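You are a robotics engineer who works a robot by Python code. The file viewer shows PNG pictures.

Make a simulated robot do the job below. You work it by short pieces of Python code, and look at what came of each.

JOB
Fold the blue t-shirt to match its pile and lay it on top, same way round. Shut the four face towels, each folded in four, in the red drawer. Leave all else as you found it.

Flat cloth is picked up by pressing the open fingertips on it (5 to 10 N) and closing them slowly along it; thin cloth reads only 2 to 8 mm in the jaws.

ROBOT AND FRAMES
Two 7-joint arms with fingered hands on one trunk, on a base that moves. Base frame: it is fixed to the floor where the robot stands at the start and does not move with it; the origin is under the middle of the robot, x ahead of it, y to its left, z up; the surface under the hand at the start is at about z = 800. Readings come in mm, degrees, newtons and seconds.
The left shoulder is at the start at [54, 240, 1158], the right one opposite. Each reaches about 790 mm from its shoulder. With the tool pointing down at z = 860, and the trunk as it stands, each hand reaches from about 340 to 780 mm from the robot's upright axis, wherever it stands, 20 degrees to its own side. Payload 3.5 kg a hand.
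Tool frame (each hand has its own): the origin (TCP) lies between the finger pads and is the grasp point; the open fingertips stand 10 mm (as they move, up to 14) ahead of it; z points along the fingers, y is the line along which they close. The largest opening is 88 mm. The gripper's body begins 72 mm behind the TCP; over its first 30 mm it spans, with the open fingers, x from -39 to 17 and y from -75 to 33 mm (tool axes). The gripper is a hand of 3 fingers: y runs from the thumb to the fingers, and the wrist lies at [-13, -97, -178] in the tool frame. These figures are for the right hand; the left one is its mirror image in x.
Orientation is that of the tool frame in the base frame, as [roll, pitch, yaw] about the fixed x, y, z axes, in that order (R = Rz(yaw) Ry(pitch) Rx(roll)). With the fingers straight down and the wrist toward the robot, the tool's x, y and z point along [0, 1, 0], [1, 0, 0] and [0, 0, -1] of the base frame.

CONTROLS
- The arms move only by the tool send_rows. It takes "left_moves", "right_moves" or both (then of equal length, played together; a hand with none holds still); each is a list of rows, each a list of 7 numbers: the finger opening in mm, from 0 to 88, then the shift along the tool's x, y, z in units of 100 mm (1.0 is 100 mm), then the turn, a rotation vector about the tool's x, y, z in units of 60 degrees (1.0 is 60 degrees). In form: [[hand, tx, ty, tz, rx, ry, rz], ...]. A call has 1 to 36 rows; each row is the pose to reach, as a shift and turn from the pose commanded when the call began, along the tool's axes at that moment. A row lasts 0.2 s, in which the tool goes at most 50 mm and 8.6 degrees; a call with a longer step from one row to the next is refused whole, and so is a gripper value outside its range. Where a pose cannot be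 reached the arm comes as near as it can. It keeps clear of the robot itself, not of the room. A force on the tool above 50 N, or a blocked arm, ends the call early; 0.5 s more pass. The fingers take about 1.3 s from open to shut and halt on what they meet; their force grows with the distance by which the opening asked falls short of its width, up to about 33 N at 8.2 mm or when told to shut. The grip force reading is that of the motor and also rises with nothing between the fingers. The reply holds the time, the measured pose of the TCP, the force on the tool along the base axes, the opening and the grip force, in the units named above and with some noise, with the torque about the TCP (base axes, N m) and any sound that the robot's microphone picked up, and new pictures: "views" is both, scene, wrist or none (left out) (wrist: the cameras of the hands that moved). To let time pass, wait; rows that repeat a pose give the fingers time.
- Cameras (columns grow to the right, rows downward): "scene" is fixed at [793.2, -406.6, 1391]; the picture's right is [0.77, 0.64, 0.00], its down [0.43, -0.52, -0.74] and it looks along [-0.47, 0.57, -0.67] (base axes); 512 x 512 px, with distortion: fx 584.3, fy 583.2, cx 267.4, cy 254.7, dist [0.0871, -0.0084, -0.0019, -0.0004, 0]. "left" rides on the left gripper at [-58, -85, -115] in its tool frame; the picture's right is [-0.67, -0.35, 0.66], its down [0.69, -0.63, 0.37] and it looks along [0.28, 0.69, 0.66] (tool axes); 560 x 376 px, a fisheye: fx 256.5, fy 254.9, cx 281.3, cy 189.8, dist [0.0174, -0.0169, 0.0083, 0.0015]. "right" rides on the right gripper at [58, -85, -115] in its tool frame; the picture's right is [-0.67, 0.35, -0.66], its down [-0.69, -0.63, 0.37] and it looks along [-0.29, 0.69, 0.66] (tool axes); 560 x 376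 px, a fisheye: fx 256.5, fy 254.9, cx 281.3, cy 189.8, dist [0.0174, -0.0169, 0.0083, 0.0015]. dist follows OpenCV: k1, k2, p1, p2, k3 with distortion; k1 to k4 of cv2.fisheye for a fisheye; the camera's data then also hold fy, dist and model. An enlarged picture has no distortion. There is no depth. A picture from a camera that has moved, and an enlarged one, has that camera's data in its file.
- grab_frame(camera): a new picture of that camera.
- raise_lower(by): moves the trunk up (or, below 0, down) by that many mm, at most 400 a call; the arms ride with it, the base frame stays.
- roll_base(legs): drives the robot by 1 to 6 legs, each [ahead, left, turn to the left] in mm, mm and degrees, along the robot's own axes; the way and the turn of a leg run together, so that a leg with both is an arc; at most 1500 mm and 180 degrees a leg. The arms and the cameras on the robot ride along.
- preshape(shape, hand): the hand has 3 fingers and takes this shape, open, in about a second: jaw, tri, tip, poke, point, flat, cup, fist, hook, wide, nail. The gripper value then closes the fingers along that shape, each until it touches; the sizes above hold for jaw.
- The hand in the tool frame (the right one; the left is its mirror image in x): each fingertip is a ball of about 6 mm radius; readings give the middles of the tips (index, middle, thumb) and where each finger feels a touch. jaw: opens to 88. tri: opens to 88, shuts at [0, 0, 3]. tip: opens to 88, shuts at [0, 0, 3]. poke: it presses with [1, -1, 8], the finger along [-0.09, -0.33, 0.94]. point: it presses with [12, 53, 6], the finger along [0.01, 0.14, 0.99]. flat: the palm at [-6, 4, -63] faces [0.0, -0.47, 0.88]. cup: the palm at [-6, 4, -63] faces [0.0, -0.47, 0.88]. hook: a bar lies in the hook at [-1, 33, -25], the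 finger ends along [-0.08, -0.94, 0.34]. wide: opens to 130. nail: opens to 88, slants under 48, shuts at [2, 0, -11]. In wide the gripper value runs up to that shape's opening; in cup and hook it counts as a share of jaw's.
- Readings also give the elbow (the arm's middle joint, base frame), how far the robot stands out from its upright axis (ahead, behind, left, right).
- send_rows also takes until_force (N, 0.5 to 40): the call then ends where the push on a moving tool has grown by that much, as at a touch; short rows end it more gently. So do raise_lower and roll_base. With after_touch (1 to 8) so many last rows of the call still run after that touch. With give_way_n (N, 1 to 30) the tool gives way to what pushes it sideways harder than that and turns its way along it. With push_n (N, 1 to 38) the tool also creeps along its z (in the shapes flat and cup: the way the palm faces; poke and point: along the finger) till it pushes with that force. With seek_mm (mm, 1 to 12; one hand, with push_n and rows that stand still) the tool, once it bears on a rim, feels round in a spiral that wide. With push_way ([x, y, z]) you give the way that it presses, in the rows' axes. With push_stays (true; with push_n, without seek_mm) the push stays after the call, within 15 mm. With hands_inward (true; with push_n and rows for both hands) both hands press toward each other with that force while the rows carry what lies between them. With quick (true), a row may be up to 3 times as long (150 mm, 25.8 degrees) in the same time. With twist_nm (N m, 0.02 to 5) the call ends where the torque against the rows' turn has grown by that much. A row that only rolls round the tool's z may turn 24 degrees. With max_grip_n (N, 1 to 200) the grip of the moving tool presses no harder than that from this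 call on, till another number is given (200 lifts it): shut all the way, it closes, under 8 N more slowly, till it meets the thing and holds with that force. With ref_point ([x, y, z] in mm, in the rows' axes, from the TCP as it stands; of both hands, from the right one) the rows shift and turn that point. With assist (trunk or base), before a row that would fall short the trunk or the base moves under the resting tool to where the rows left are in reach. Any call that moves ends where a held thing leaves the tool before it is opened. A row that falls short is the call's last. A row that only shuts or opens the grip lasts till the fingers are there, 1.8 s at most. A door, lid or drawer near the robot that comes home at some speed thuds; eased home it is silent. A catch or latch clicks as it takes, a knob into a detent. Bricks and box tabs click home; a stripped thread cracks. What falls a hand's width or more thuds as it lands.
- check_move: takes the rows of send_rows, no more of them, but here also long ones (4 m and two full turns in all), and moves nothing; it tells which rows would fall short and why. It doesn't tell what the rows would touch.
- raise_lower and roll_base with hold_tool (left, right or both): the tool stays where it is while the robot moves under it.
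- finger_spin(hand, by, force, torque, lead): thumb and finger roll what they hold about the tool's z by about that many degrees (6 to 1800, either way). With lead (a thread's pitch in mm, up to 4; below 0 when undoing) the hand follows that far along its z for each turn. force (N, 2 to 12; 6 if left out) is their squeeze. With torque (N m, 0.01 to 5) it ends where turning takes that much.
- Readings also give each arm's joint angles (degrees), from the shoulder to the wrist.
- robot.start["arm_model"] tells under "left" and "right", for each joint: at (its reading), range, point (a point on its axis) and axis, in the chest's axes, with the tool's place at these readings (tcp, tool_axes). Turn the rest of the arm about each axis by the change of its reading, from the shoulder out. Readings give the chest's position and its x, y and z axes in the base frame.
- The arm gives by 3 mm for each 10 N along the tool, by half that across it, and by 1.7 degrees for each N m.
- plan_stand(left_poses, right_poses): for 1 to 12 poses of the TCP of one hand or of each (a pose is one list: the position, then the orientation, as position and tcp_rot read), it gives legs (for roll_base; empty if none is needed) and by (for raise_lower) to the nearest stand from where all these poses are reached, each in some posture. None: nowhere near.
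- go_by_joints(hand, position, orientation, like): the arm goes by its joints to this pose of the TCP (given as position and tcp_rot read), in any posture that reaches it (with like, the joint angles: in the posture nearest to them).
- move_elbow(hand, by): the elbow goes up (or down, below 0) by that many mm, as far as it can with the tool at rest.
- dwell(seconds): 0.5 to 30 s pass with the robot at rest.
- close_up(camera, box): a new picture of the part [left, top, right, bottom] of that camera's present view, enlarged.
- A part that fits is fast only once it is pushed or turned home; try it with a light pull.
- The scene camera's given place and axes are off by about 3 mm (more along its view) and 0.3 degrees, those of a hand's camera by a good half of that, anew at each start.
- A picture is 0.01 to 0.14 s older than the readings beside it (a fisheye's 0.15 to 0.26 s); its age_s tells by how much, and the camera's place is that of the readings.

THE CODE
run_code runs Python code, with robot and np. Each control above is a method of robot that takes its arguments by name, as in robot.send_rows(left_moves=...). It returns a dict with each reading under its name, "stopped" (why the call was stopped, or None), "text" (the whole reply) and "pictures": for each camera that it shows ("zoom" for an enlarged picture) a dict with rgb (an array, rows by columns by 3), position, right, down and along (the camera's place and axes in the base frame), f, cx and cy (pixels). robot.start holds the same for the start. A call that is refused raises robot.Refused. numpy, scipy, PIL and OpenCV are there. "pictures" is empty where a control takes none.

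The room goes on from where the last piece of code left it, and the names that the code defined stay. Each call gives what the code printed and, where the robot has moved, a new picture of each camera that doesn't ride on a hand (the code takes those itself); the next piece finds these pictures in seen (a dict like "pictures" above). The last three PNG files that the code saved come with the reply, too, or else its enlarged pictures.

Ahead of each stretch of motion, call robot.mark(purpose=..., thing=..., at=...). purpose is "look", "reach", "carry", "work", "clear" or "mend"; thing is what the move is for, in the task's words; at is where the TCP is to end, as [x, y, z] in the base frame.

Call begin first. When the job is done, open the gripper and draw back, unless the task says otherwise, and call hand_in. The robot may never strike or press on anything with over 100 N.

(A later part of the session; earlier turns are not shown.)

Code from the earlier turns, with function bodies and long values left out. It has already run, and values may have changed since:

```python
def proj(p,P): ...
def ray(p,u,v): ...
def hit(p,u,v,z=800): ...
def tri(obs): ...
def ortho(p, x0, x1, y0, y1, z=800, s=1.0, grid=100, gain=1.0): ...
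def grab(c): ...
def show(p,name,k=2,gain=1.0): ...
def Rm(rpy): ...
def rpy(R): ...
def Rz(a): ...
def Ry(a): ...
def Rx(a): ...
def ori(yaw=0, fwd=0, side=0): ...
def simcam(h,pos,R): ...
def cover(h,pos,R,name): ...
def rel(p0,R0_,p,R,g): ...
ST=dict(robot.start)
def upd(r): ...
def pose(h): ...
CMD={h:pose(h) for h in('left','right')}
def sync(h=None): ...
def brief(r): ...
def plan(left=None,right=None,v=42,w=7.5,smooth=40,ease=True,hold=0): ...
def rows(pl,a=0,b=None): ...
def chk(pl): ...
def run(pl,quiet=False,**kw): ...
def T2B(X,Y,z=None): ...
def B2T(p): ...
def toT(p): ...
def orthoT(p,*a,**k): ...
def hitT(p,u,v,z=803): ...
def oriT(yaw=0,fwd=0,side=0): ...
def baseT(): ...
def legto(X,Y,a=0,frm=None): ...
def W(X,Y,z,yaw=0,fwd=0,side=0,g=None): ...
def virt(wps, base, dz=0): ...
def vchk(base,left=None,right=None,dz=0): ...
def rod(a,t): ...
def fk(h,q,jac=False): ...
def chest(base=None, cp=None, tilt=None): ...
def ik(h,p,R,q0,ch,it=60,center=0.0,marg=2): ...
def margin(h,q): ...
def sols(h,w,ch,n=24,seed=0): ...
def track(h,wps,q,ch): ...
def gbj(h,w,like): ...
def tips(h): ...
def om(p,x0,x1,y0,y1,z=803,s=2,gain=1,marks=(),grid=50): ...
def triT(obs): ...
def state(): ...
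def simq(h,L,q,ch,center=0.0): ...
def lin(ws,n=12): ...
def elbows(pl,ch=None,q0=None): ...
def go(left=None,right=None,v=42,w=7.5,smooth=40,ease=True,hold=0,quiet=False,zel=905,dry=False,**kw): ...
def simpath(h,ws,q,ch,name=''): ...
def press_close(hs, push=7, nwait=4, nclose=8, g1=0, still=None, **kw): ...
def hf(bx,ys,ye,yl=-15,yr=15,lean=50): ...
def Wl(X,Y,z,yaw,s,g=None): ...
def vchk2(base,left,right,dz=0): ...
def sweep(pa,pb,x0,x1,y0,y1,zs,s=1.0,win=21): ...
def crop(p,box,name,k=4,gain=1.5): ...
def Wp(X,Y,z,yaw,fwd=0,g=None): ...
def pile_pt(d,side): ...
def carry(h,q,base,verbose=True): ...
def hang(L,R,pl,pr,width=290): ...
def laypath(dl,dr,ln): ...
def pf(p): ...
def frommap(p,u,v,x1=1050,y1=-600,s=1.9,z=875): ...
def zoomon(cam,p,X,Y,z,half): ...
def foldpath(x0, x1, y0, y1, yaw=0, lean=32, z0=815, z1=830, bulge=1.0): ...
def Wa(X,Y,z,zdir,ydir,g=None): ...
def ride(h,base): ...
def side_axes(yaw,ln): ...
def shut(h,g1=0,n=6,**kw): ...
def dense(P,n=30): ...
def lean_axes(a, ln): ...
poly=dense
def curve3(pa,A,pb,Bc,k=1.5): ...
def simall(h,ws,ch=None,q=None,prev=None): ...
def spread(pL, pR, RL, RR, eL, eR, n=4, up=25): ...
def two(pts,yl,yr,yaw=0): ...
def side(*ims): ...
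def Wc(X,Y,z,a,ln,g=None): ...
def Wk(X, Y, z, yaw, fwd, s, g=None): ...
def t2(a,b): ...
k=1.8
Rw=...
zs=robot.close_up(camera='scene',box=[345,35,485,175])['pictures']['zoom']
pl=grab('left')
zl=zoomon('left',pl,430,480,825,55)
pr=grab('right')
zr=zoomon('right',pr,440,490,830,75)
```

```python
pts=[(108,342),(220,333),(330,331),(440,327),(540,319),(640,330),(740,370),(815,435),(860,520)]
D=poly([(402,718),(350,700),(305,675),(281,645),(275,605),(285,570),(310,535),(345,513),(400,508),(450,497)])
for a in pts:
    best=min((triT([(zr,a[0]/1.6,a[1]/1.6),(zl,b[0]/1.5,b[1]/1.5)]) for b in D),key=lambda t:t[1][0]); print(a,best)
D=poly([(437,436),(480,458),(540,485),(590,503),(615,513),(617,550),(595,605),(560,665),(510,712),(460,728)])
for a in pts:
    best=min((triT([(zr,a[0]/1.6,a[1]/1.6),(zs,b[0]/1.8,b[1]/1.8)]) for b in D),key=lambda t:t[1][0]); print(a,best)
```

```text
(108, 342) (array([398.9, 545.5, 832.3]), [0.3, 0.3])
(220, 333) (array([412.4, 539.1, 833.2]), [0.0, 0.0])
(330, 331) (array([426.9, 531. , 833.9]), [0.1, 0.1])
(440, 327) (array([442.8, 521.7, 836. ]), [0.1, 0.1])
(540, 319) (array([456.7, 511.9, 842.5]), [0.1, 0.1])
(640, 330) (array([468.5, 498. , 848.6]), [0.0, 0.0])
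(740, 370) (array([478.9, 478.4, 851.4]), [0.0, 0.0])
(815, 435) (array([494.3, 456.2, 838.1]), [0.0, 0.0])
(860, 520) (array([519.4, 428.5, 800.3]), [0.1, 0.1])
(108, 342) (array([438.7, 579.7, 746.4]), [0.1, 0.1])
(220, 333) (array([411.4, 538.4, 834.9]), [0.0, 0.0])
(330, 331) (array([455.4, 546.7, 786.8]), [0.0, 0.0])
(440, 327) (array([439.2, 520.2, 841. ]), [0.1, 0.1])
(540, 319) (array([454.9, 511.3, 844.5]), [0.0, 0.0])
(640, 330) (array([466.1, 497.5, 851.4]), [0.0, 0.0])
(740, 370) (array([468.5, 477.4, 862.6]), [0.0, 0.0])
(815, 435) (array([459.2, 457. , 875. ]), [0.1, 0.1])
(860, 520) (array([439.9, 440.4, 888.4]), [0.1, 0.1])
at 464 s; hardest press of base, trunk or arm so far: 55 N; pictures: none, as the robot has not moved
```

```python
Rw=[W(425,540,895,-8,0,g=42),W(440,572,858,-20,0),W(440,566,835,-22,0),W(430,510,835,-15),W(418,455,837,-8),W(410,408,838,-4),W(408,400,885,0),W(385,400,935,4,5,g=50)]
pl_=go(None,Rw,v=26,smooth=12,dry=True)
robot.mark(purpose='mend',thing='orange face towel, outer flap stroked flat',at=T2B(410,408,838).tolist())
r=go(None,Rw,v=24,smooth=12); state()
p=grab('scene'); zs=robot.close_up(camera='scene',box=[345,35,485,175])['pictures']['zoom']; show(zs,'zs.png',1.8,1.1)
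pl=grab('left'); zl=zoomon('left',pl,430,480,825,55); show(zl,'zl.png',1.5,1.2); pr=grab('right'); om(pr,320,560,350,600,z=825,s=2.5,gain=1.6).save('m.png')
```

```text
every row is in reach 19 rows
  right {'zmin': 998, 'last': array([ 180.,  110., 1071.]), 'err': 0, 'marg': 16, 'wrist': 1013, 'q': array([  54.,   56.,  -52.,  128.,   64., -102.,  103.])}
t=469.0 stop=None
 L p=[284.9, 848.1, 945.0] rot=[171.8, -0.1, 86.7] F=[-1.0, 1.3, -0.7] open=42.5 gf=0.1
 R p=[336.8, 441.1, 934.4] rot=[175.0, 0.4, 100.4] F=[1.6, 0.6, -0.8] open=49.0 gf=0.0
 right joints allow a turn about the tool's z of: [40.0, -310.0]
 hardest press of base, trunk or arm so far: 55 N
 stops so far: 2
base [-84.4 547.1   0.1] chest local [   9.6    3.4 1167.9] tilt 6.9 travel [-244.0, 210.0] out [520.0, 260.0, 590.0, 510.0]
  left T [379.1 810.4 945. ] elbow [  99.2 1064.6 1198. ] [64.3, 88.6, -71.7, 132.4, 52.7, -58.5, 89.4]
  right T [384.6 400.1 934.4] elbow [ 180.5  109.3 1073. ] [54.7, 56.2, -52.3, 128.5, 64.9, -103.1, 104.1]
at 469 s; hardest press of base, trunk or arm so far: 55 N; pictures: scene, zs.png, zl.png, m.png
```

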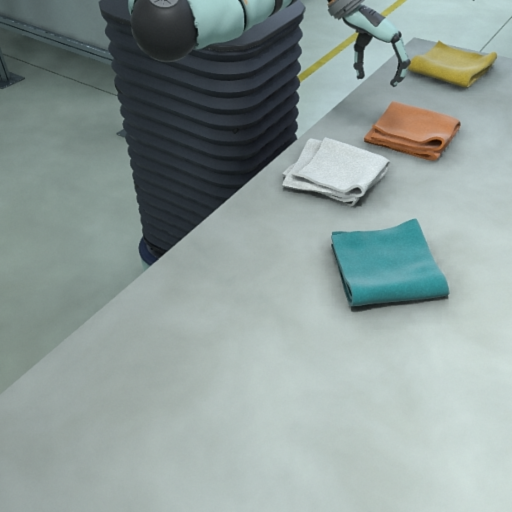

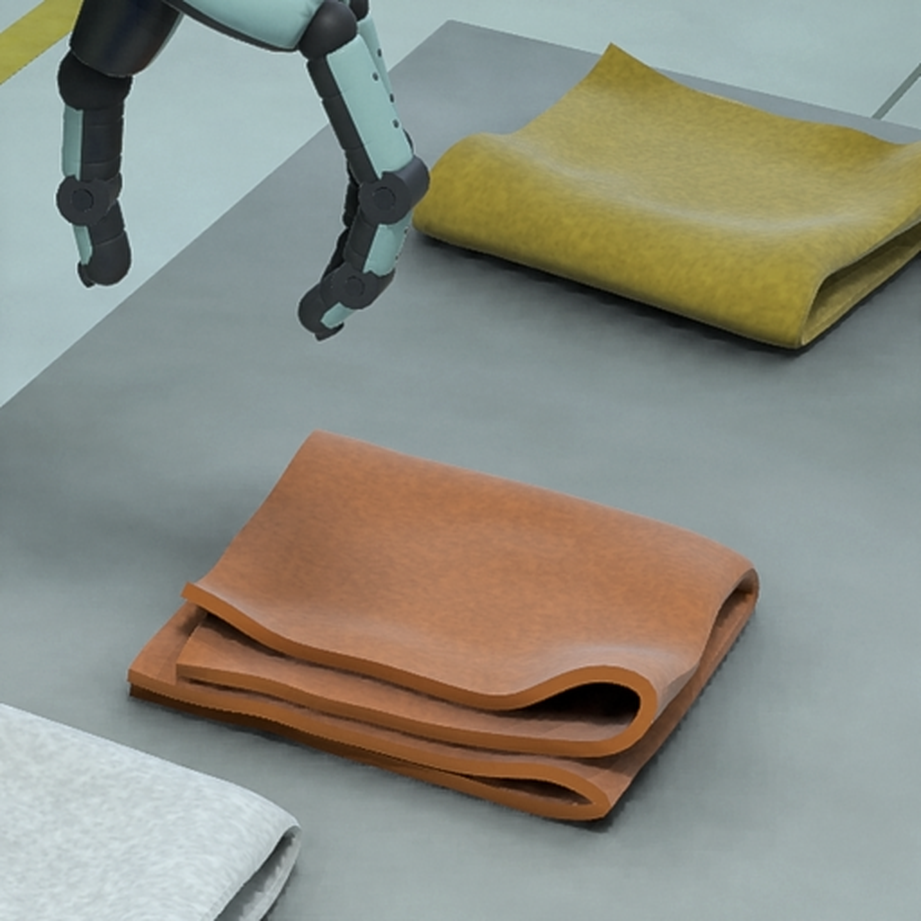

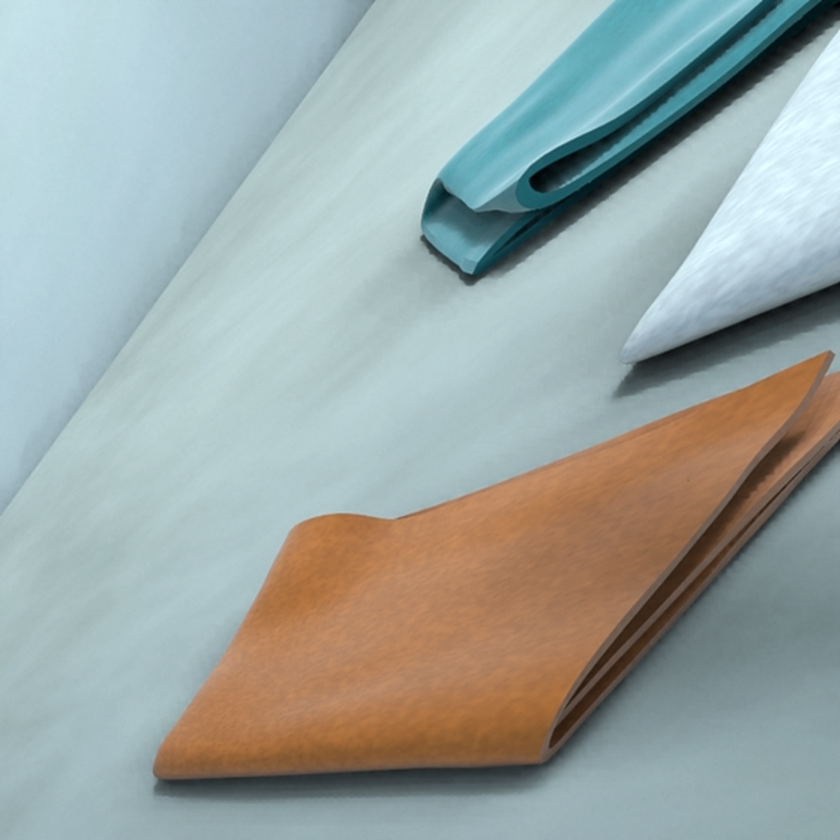

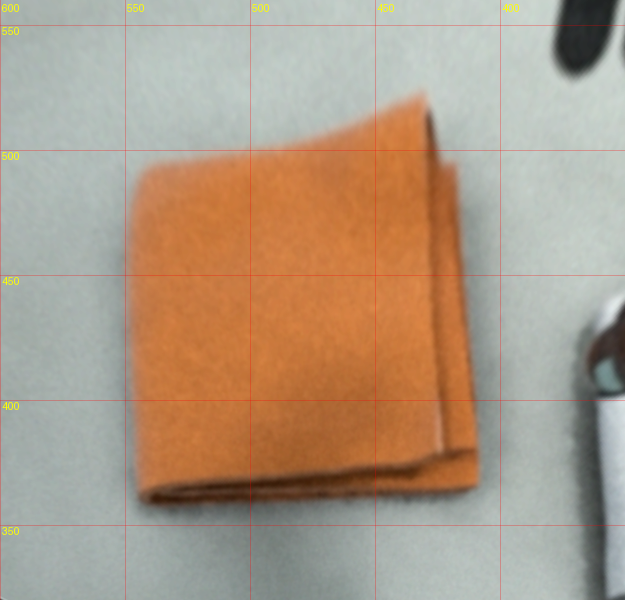

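```python
robot.mark(purpose='reach',thing='red drawer, handle',at=T2B(222,555,684).tolist())
r=upd(robot.roll_base(legs=[legto(-300,547,0)])); sync(); state()
pl=grab('left'); pr=grab('right'); show(pl,'l.png',2,1.3); show(pr,'r.png',2,1.7)
```

```text
base [-301.6  550.9   -0.3] chest local [   8.8    0.1 1167.9] tilt 6.8 travel [-244.0, 210.0] out [520.0, 260.0, 590.0, 510.0]
  left T [162.  809.5 946. ] elbow [-116.3 1064.  1199. ] [64.3, 88.7, -71.7, 132.4, 52.7, -58.6, 89.5]
  right T [166.9 399.2 935.6] elbow [ -36.9  108.9 1073. ] [54.6, 56.3, -52.1, 128.5, 64.9, -102.8, 103.9]
at 471 s; hardest press of base, trunk or arm so far: 55 N; pictures: scene, l.png, r.png
```

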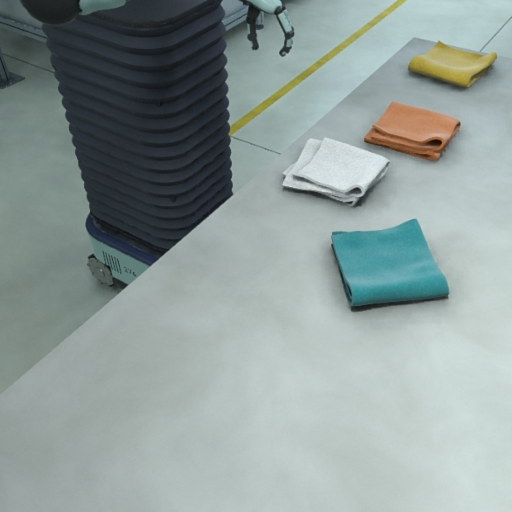

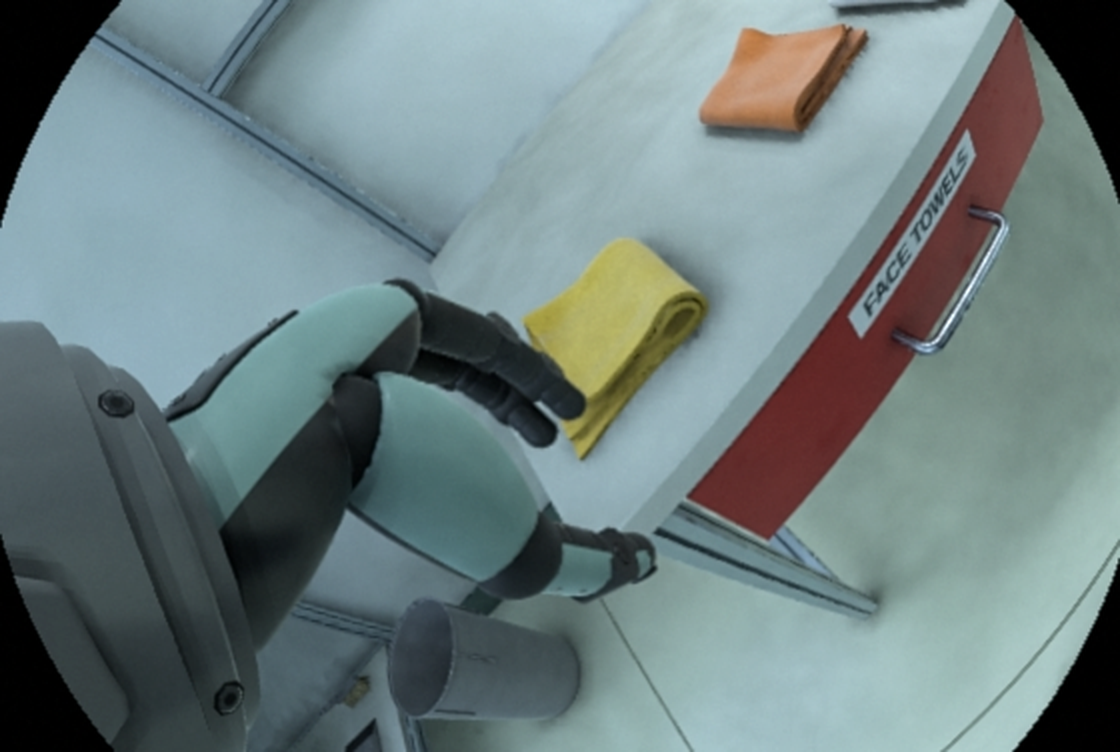

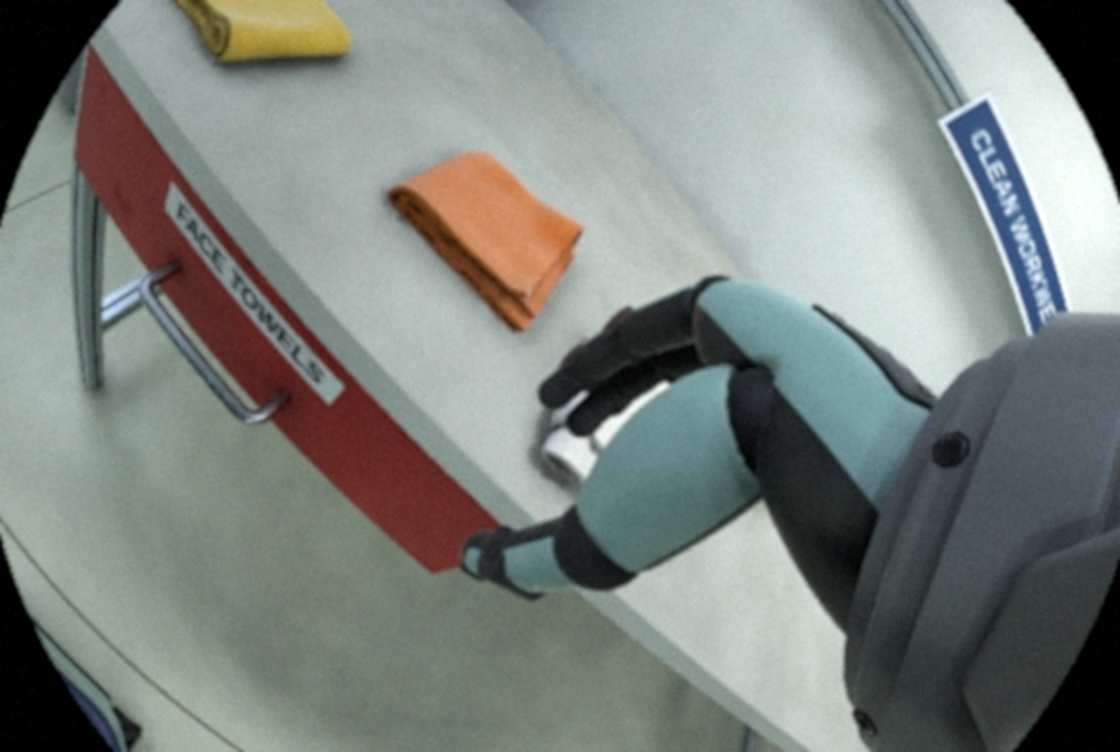

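```python
def tt(a,b): return triT([(pl,a[0]/2,a[1]/2),(pr,b[0]/2,b[1]/2)])
print('bottom left',tt((768,539),(76,160)),'top left',tt((689,497),(91,47)),'bottom right',tt((1043,122),(432,573)))
print('post left',tt((897,336),(177,267)),'post right',tt((971,210),(284,397)),'bend left',tt((930,349),(146,287)),'bend right',tt((1004,224),(252,418)))
print('label',tt((849,317),(171,183)),tt((862,339),(165,208)),tt((967,130),(344,388)),tt((976,155),(330,406)))
print('table corner',tt((622,530),(107,25)))
zl=zoomon('left',pl,230,560,690,60); zr=zoomon('right',pr,230,560,690,60); show(zl,'zl.png',1.6,1.4); show(zr,'zr.png',1.6,1.8)
```

```text
bottom left (array([260.9, 826.8, 634.4]), [0.1, 0.1]) top left (array([261.6, 827.8, 764.1]), [0.6, 0.6]) bottom right (array([257.7, 302. , 642.3]), [0.5, 0.5])
post left (array([256.5, 631.4, 688.8]), [0.4, 0.4]) post right (array([255.8, 493.6, 693. ]), [1.4, 1.4]) bend left (array([223.8, 628.9, 691. ]), [0.2, 0.2]) bend right (array([222.1, 497.2, 694.2]), [0.2, 0.2])
label (array([257.2, 661. , 756.3]), [0.8, 0.8]) (array([256.8, 661.3, 728.4]), [0.2, 0.2]) (array([257. , 464.4, 758.8]), [0.6, 0.6]) (array([256.3, 463.2, 730.8]), [0.4, 0.4])
table corner (array([307.4, 892.1, 738.9]), [0.5, 0.5])
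at 471 s; hardest press of base, trunk or arm so far: 55 N; pictures: zl.png, zr.png
```

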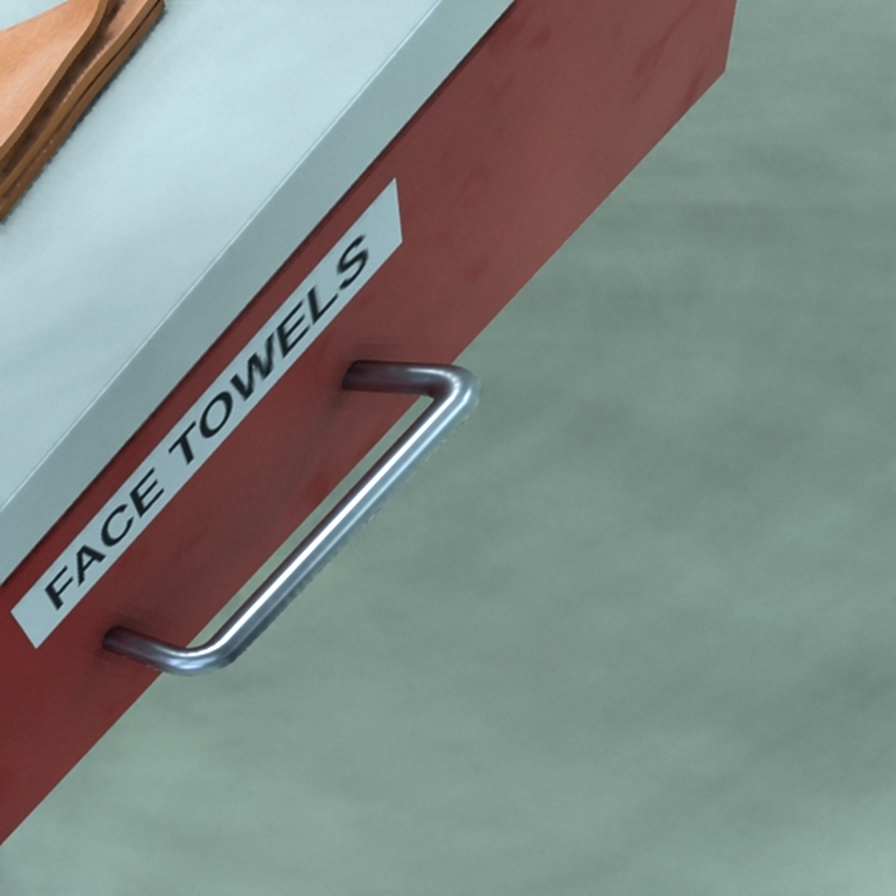

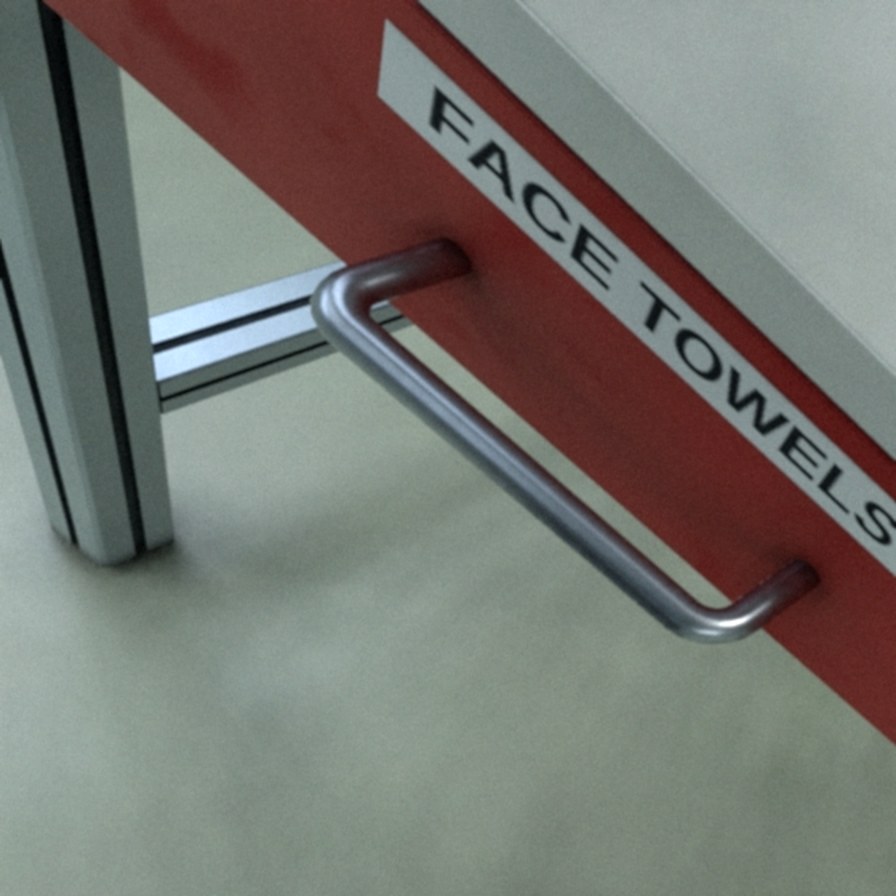

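```python
def seq(h,ws,ch,q,prev,names=None):
    for i,w_ in enumerate(ws):
        o=simq(h,lin([prev,w_],8),q,ch); E=np.array([B2T(x[2]) for x in o]); q=o[-1][0]
        print(np.round(B2T(w_[0])),'err',round(max(x[1] for x in o)),'marg',round(min(margin(h,x[0]) for x in o)),'elbow',E[-1].round(),'zmin',E[:,2].min().round(),'q',np.round(q)); prev=w_
    return q,prev
for nb in ((-40,65,0),(-120,65,0)):
    ch=chest(nb); prev=ride('left',nb)+(None,); print('BASE',nb,B2T(prev[0]).round())
    ws=[W(260,480,900,0,20),Wk(180,540,780,0,28,15),Wk(221,560,692,0,28,15),Wk(100,560,692,0,28,15),Wk(-20,560,692,0,28,15),Wk(-30,560,820,0,20,10),W(250,560,920,-40,20),W(435,535,880,-90,32),W(435,535,825,-90,32),W(400,520,1000,-90,20),W(150,380,900,-90,15),W(150,350,780,-90,15),W(150,450,680,-90,32)]
    seq('left',ws,ch,ST['left_joint angles'],prev)
```

```text
BASE (-40, 65, 0) [422. 326. 946.]
[260. 480. 900.] err 0 marg 2 elbow [  53.  568. 1306.] zmin 1205.0 q [-15. 124. -46. 141. -36. -60. 169.]
[180. 540. 780.] err 0 marg 5 elbow [ -30.  606. 1155.] zmin 1155.0 q [-23.  91. -54. 120. -46. -79. 158.]
[221. 560. 692.] err 0 marg 15 elbow [ -28.  591. 1069.] zmin 1069.0 q [-11.  76. -58.  98. -54. -66. 157.]
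[100. 560. 692.] err 0 marg 3 elbow [ -79.  585. 1082.] zmin 1072.0 q [-25.  75. -60.  97. -61. -80. 169.]
[-20. 560. 692.] err 84 marg 2 elbow [-241.  489. 1115.] zmin 1083.0 q [ -64.   49.  -11.   88. -106.  -56.  170.]
[-30. 560. 820.] err 125 marg 2 elbow [ -87.  593. 1212.] zmin 1149.0 q [-64.  92. -44. 119. -61. -92. 170.]
[250. 560. 920.] err 91 marg 2 elbow [-103.  590. 1200.] zmin 1126.0 q [ -64.   82.   31.  124. -112.    3.  170.]
[435. 535. 880.] err 462 marg 2 elbow [ 234.  506. 1096.] zmin 1077.0 q [ 60.  58. -61.  13. -84. 147.   3.]
[435. 535. 825.] err 251 marg 2 elbow [ 216.  514. 1073.] zmin 1073.0 q [ 53.  58. -54.  20. -79. 136.  11.]
[ 400.  520. 1000.] err 101 marg 2 elbow [ 249.  500. 1127.] zmin 1061.0 q [  76.   58. -145.    4.  -36.  162.  -13.]
[150. 380. 900.] err 248 marg 2 elbow [173. 477. 973.] zmin 973.0 q [  43.   42. -145.    4.  -30.  162.  -32.]
[150. 350. 780.] err 240 marg 2 elbow [135. 450. 929.] zmin 929.0 q [  34.   34. -145.    4.  -25.  162.  -44.]
[150. 450. 680.] err 164 marg 2 elbow [ 85. 481. 930.] zmin 928.0 q [  25.   40. -145.    4.  -18.  162.  -56.]
BASE (-120, 65, 0) [342. 326. 946.]
[260. 480. 900.] err 0 marg 8 elbow [ -46.  593. 1255.] zmin 1202.0 q [ 34. 112. -76. 133. -19. -40. 140.]
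[180. 540. 780.] err 0 marg 11 elbow [ -40.  606. 1154.] zmin 1154.0 q [ 17.  93. -87. 118. -34. -78. 157.]
[221. 560. 692.] err 0 marg 12 elbow [ -17.  589. 1073.] zmin 1073.0 q [ 20.  77. -87.  94. -39. -70. 160.]
[100. 560. 692.] err 0 marg 2 elbow [ -69.  596. 1080.] zmin 1074.0 q [  4.  79. -87.  99. -44. -86. 170.]
[-20. 560. 692.] err 0 marg 2 elbow [-212.  566. 1085.] zmin 1080.0 q [-39.  68. -44.  94. -75. -74. 170.]
[-30. 560. 820.] err 15 marg 2 elbow [-133.  598. 1222.] zmin 1103.0 q [-64.  98. -33. 123. -57. -84. 170.]
[250. 560. 920.] err 171 marg 2 elbow [ -54.  594. 1251.] zmin 1234.0 q [ 100.  113. -140.   96.    3.   49.   44.]
[435. 535. 880.] err 472 marg 3 elbow [ 214.  439. 1153.] zmin 1115.0 q [ 80.  48. -66.  29. -88. 127.  -6.]
[435. 535. 825.] err 495 marg 2 elbow [ -16.  598. 1223.] zmin 1043.0 q [ 28. 102. -28. 118.  -6.  40.  74.]
[ 400.  520. 1000.] err 385 marg 2 elbow [ 195.  472. 1155.] zmin 1070.0 q [ 80.  56. -86.   4. -85. 154.  -1.]
[150. 380. 900.] err 202 marg 2 elbow [ 143.  459. 1007.] zmin 1007.0 q [  55.   41. -145.    4.  -33.  162.  -22.]
[150. 350. 780.] err 195 marg 2 elbow [105. 440. 955.] zmin 955.0 q [  45.   34. -145.    4.  -28.  162.  -34.]
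[150. 450. 680.] err 136 marg 2 elbow [ 46. 477. 943.] zmin 943.0 q [  33.   40. -145.    4.  -18.  162.  -49.]
at 471 s; hardest press of base, trunk or arm so far: 55 N; pictures: none, as the robot has not moved
```

```python
p=grab('scene'); show(p,'s.png',2)
for u,v in ((137,132),(147,93),(258,28),(8,78),(220,138)): print((u,v),hitT(p,u,v,0))
Rw=[W(160,500,830,0,22,g=34),W(188,560,750,0,30,g=30),W(224.5,562,686,0,30,g=30),W(155,562,686,0,30)]
pl_=go(None,Rw,dry=True)
```

```text
(137, 132) [-1038.6  1154.2     0. ]
(147, 93) [-1249.9  1461.1     0. ]
(258, 28) [-1243.3  2448.9     0. ]
(8, 78) [-1928.8  1182.5     0. ]
(220, 138) [-695.6 1321.4    0. ]
every row is in reach 10 rows
  right {'zmin': None, 'last': array([-66., 298., 923.]), 'err': 0, 'marg': 17, 'wrist': 792, 'q': array([ 43.,  12., -87.,  76.,  -6., -90., 135.])}
at 471 s; hardest press of base, trunk or arm so far: 55 N; pictures: scene, s.png
```

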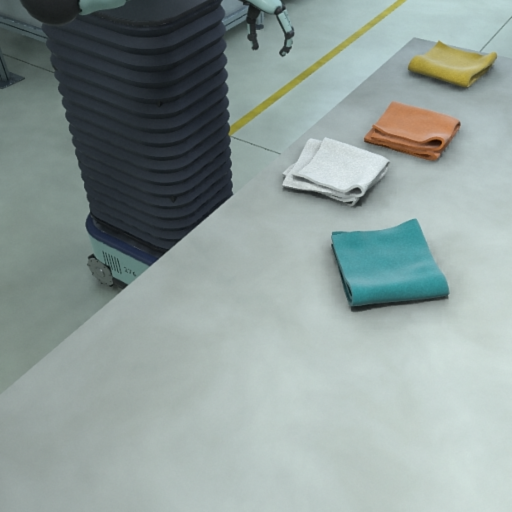

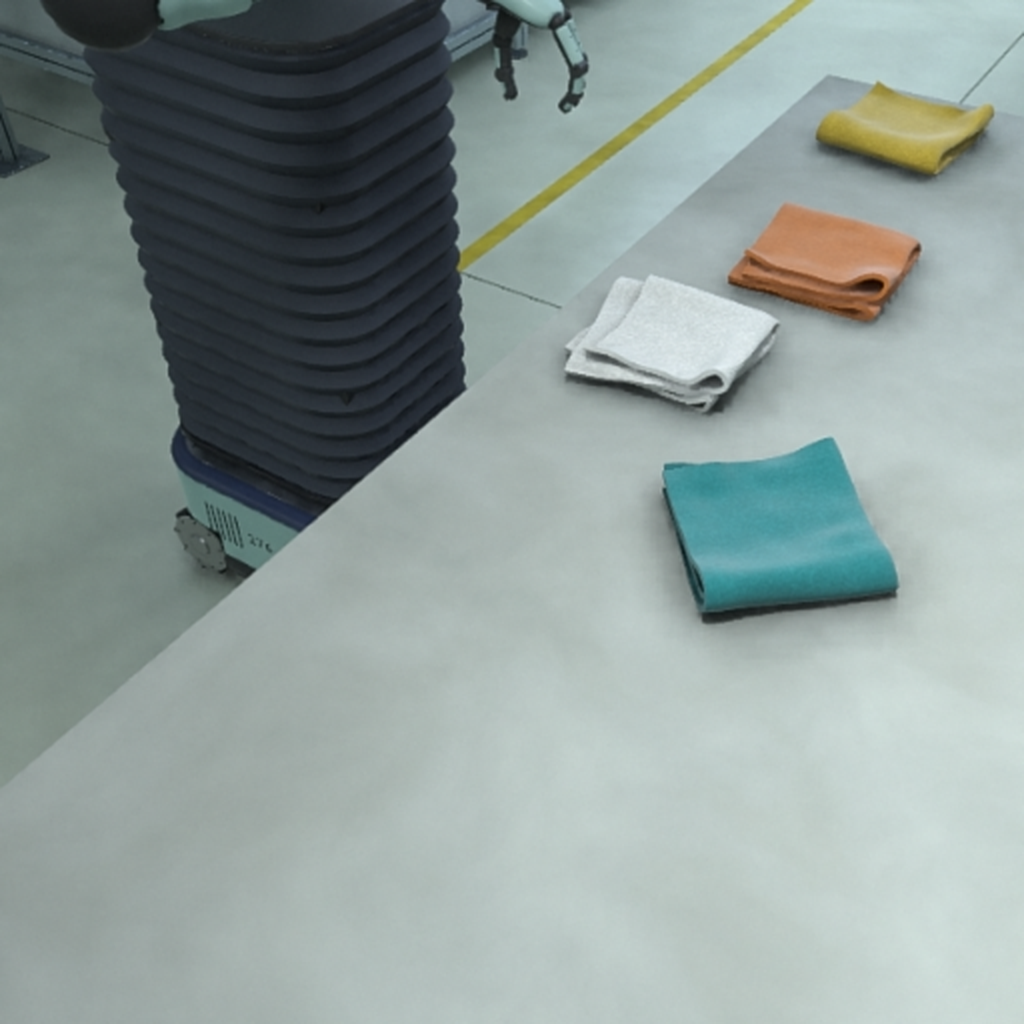

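```python
robot.mark(purpose='reach',thing='red drawer, handle',at=T2B(224,562,686).tolist())
r=go(None,[W(160,500,830,0,22,g=34),W(194,561,738,0,30,g=32)],quiet=True); state()
pl=grab('left'); pr=grab('right')
zl=zoomon('left',pl,222,560,700,60); zr=zoomon('right',pr,222,563,692,110); show(zl,'zl.png',1.6,1.4); show(zr,'zr.png',1.6,1.8)
for q_ in ((221,629,691),(221,563,692),(221,497,693),(259,631,690)):
    print(q_,np.round(np.array(proj(zr,T2B(*q_))[:2])*1.6),np.round(np.array(proj(zl,T2B(*q_))[:2])*1.6))
```

```text
base [-301.5  550.9   -0.3] chest local [  10.5    1.1 1167.9] tilt 6.9 travel [-244.0, 210.0] out [530.0, 260.0, 590.0, 320.0]
  left T [163.9 809.8 945. ] elbow [-115.3 1063.9 1198. ] [64.4, 88.6, -71.7, 132.4, 52.8, -58.7, 89.5]
  right T [195.3 561.7 737.3] elbow [-39.1 284.3 944. ] [47.9, 16.2, -81.9, 83.0, 0.2, -90.7, 128.5]
(221, 629, 691) [308. 182.] [184. 672.]
(221, 563, 692) [531. 365.] [305. 544.]
(221, 497, 693) [713. 515.] [433. 407.]
(259, 631, 690) [366. 127.] [ 93. 645.]
at 473 s; hardest press of base, trunk or arm so far: 55 N; pictures: scene, zl.png, zr.png
```

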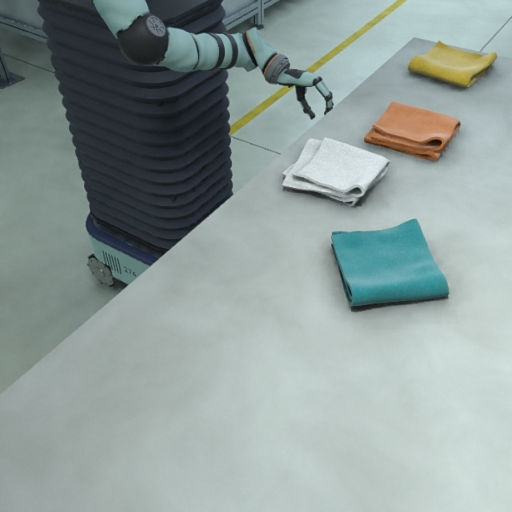

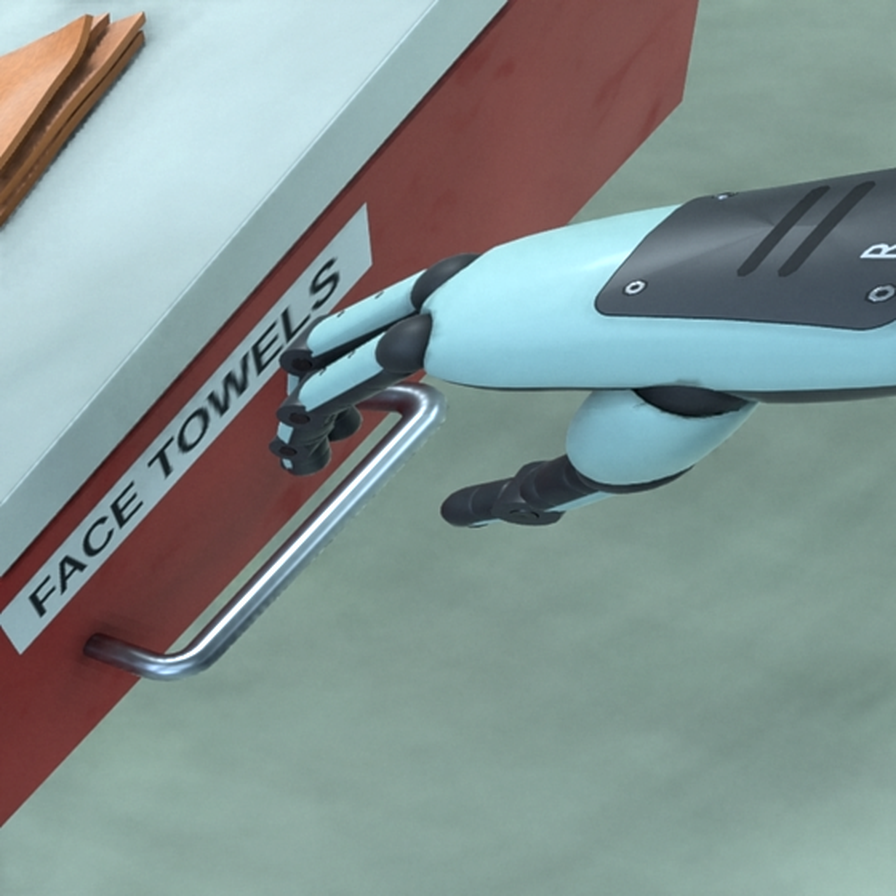

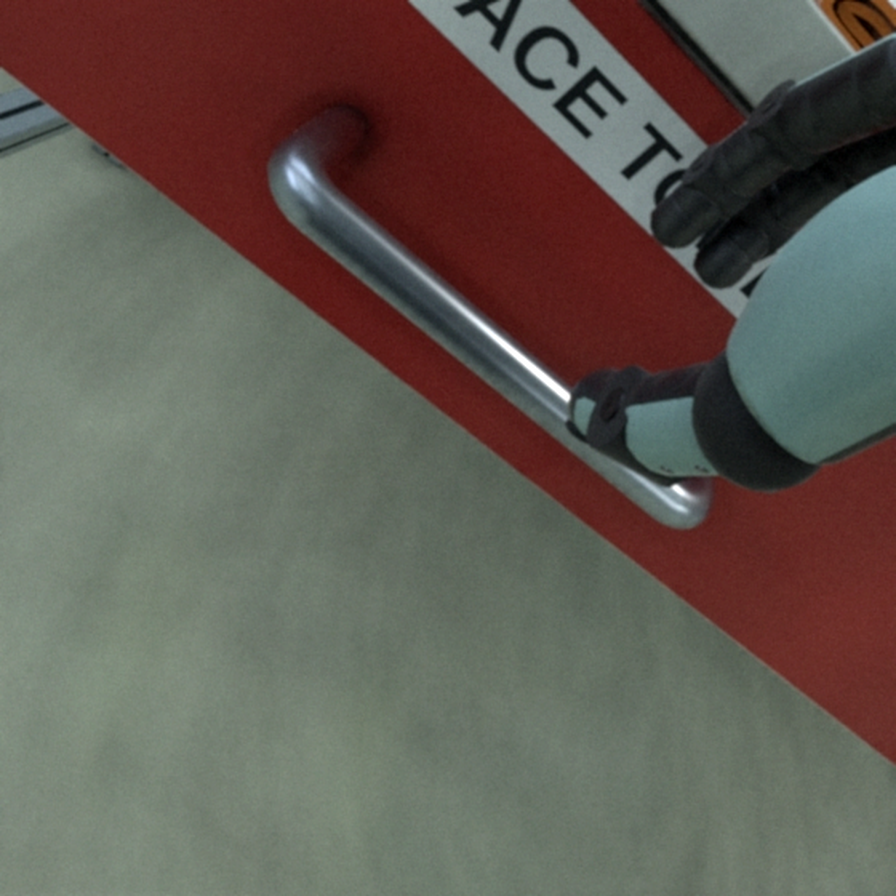

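```python
k=1.6
def t3(a,b): return triT([(zl,a[0]/k,a[1]/k),(zr,b[0]/k,b[1]/k)])
print(t3((180,665),(293,182)),t3((428,407),(688,503)),t3((93,645),(345,128)))
e=curve3(zr,[(370,255),(450,322),(530,385)],zl,[(200,655),(305,543),(420,420)],k=k)
```

```text
(array([223.2, 629. , 689.3]), [2.9, 2.9]) (array([223.8, 499.3, 690.3]), [3.4, 3.4]) (array([259. , 632.5, 687.4]), [2.3, 2.3])
(370, 255) (array([223.7, 608. , 685.3]), [0.4, 0.4])
(450, 322) (array([224.4, 583.5, 684.6]), [0.1, 0.1])
(530, 385) (array([224.5, 558.1, 685.1]), [0.4, 0.4])
at 473 s; hardest press of base, trunk or arm so far: 55 N; pictures: none, as the robot has not moved
```

```python
state()
p=grab('right'); show(p,'a.png',2,1.6)
import inspect
```

```text
base [-301.5  550.9   -0.3] chest local [  10.5    1.1 1167.9] tilt 6.9 travel [-244.0, 210.0] out [530.0, 260.0, 590.0, 320.0]
  left T [163.9 809.8 945. ] elbow [-115.3 1063.9 1198. ] [64.4, 88.6, -71.7, 132.4, 52.8, -58.7, 89.5]
  right T [195.3 561.7 737.3] elbow [-39.1 284.3 944. ] [47.9, 16.2, -81.9, 83.0, 0.2, -90.7, 128.5]
at 473 s; hardest press of base, trunk or arm so far: 55 N; pictures: a.png
```

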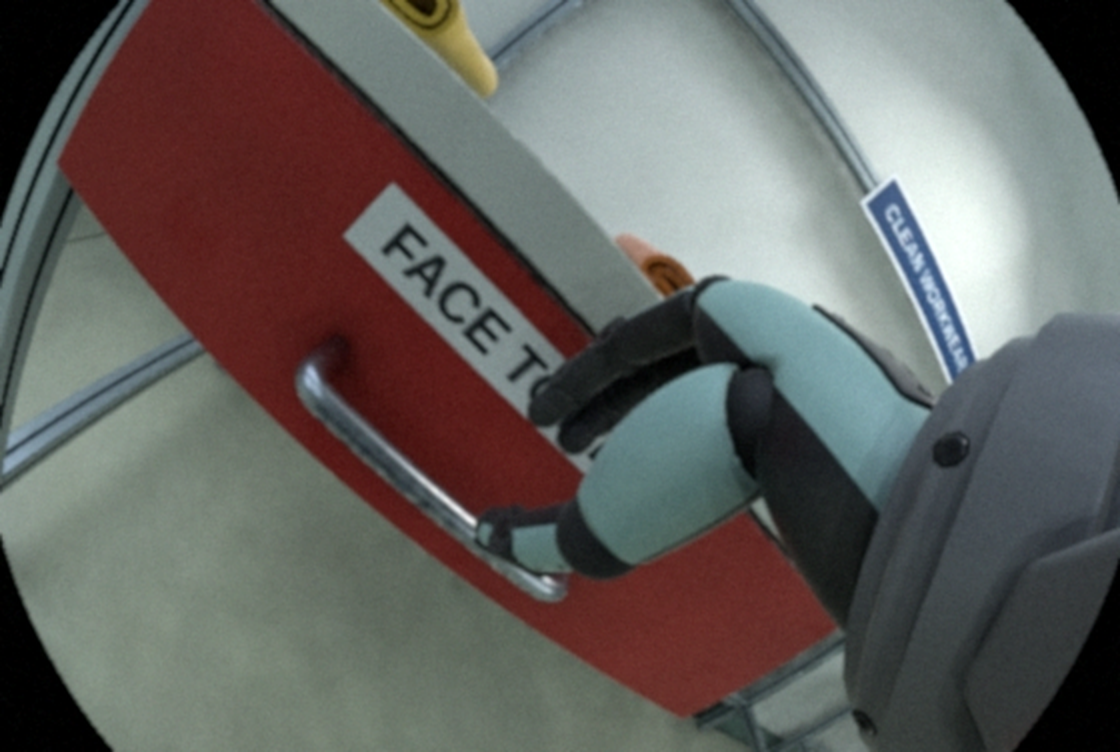

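```python
robot.mark(purpose='reach',thing='red drawer handle',at=T2B(227,562,681).tolist())
r=go(None,[W(227,562,681,0,30,g=28)],v=20,until_force=10)
p=grab('right'); show(p,'a.png',2,1.6)
print(ST['right_fingertips'])
```

```text
t=476.2 stop=None
 L p=[71.3, 823.3, 944.9] rot=[171.8, 0.0, 86.6] F=[0.1, 1.5, 0.1] open=42.5 gf=0.1
 R p=[162.3, 584.0, 681.3] rot=[150.3, -0.3, 96.3] F=[0.3, 0.2, 0.5] open=29.3 gf=0.0
 right joints allow a turn about the tool's z of: [50.0, -160.0]
 hardest press of base, trunk or arm so far: 55 N
 stops so far: 2
[[4.6, 19.9, 3.1], [-8.7, 19.7, 3.3], [0.2, -20.4, 2.0]]
at 476 s; hardest press of base, trunk or arm so far: 55 N; pictures: scene, a.png
```

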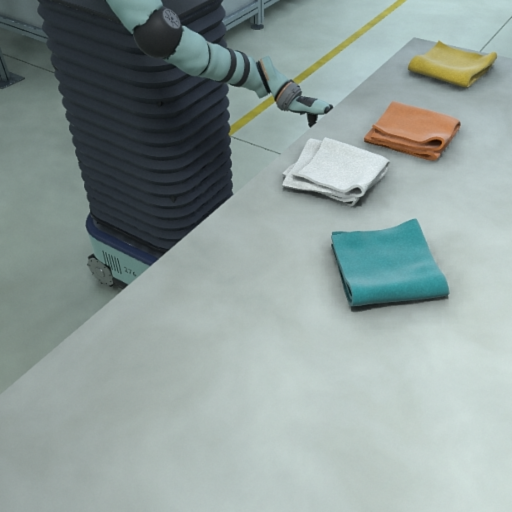

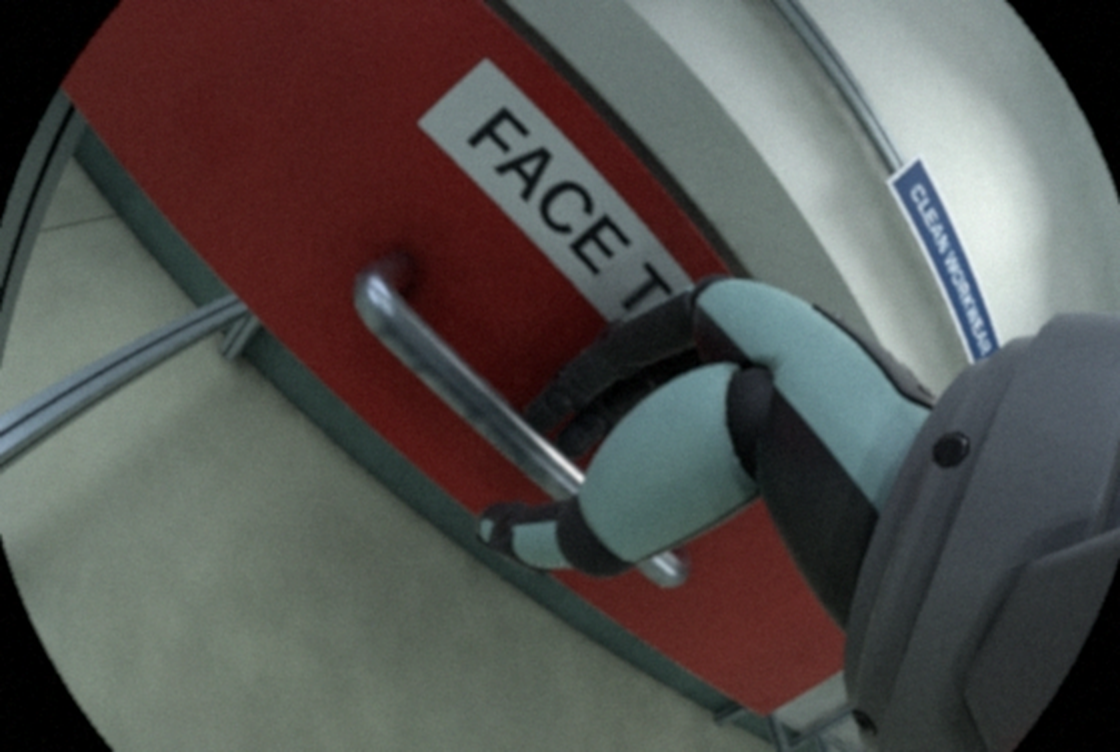

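```python
r=shut('right',2,5,max_grip_n=30)
print({k:v for k,v in ST.items() if 'touch' in k})
p=grab('right'); show(p,'a.png',2,1.6)
go(None,[W(167,562,681,0,30)],v=20,dry=True);
```

```text
t=478.6 stop=None
 L p=[71.7, 823.4, 945.0] rot=[171.8, 0.0, 86.6] F=[-1.1, 1.8, 1.2] open=42.5 gf=0.1
 R p=[163.1, 583.9, 677.5] rot=[150.4, -0.3, 96.2] F=[1.0, 2.0, -5.4] open=6.0 gf=21.8
 right_touch: [[5.1, 5.6, -4.0], [-9.1, 4.7, -2.1], [1.0, -4.3, -4.7]]
 right joints allow a turn about the tool's z of: [50.0, -160.0]
 hardest press of base, trunk or arm so far: 55 N
 stops so far: 2
[[4.2, 4.8, 2.7], [-8.7, 4.2, 2.2], [0.8, -5.6, 0.0]]
{'right_touch': [[5.1, 5.6, -4.0], [-9.1, 4.7, -2.1], [1.0, -4.3, -4.7]]}
every row is in reach 5 rows
  right {'zmin': None, 'last': array([-62., 303., 924.]), 'err': 0, 'marg': 32, 'wrist': 787, 'q': array([ 43.,  12., -86.,  73.,  -7., -87., 135.])}
at 479 s; hardest press of base, trunk or arm so far: 55 N; pictures: scene, a.png
```

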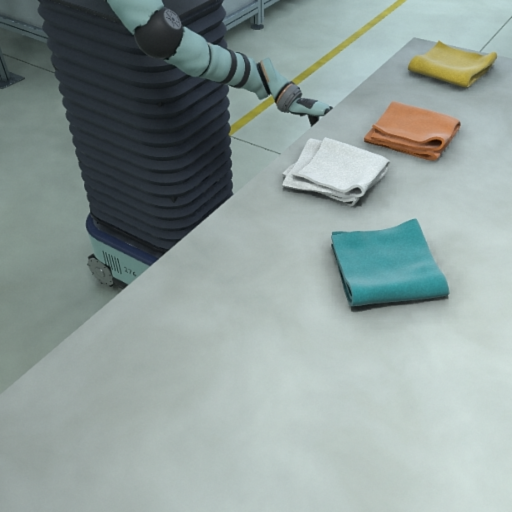

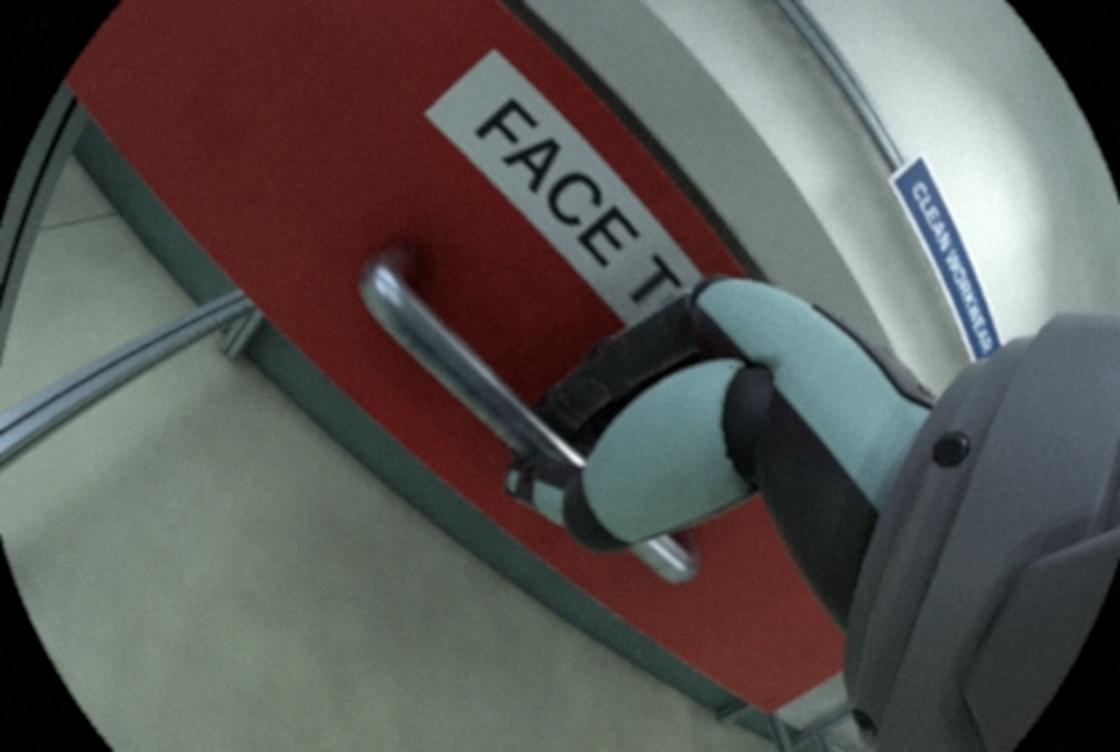

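```python
sync('right')
print(B2T(CMD['right'][0]))
robot.mark(purpose='work',thing='red drawer (pull open)',at=T2B(155,562,679).tolist())
r=go(None,[W(155,562,679,0,30)],v=14,give_way_n=10)
p=grab('right'); show(p,'a.png',2,1.6)
p=grab('left'); show(p,'b.png',2,1.2)
print(ST['right_fingertips'],ST.get('right_touch'))
```

```text
[228.2 561.7 677.5]
t=480.5 stop=None
 L p=[71.6, 823.7, 944.7] rot=[171.8, 0.0, 86.6] F=[-0.5, 0.7, -0.1] open=42.5 gf=0.0
 R p=[90.6, 575.9, 679.6] rot=[149.8, -0.1, 96.6] F=[4.2, 1.0, -4.7] open=4.1 gf=8.9
 right_touch: [[5.0, 5.3, -1.5], [-8.7, 3.7, -1.3], [0.4, -5.2, -3.4]]
 right joints allow a turn about the tool's z of: [50.0, -210.0]
 hardest press of base, trunk or arm so far: 55 N
 stops so far: 2
[[4.8, 6.3, 3.0], [-8.4, 6.9, 3.1], [1.2, -7.3, 2.0]] [[5.0, 5.3, -1.5], [-8.7, 3.7, -1.3], [0.4, -5.2, -3.4]]
at 481 s; hardest press of base, trunk or arm so far: 55 N; pictures: scene, a.png, b.png
```

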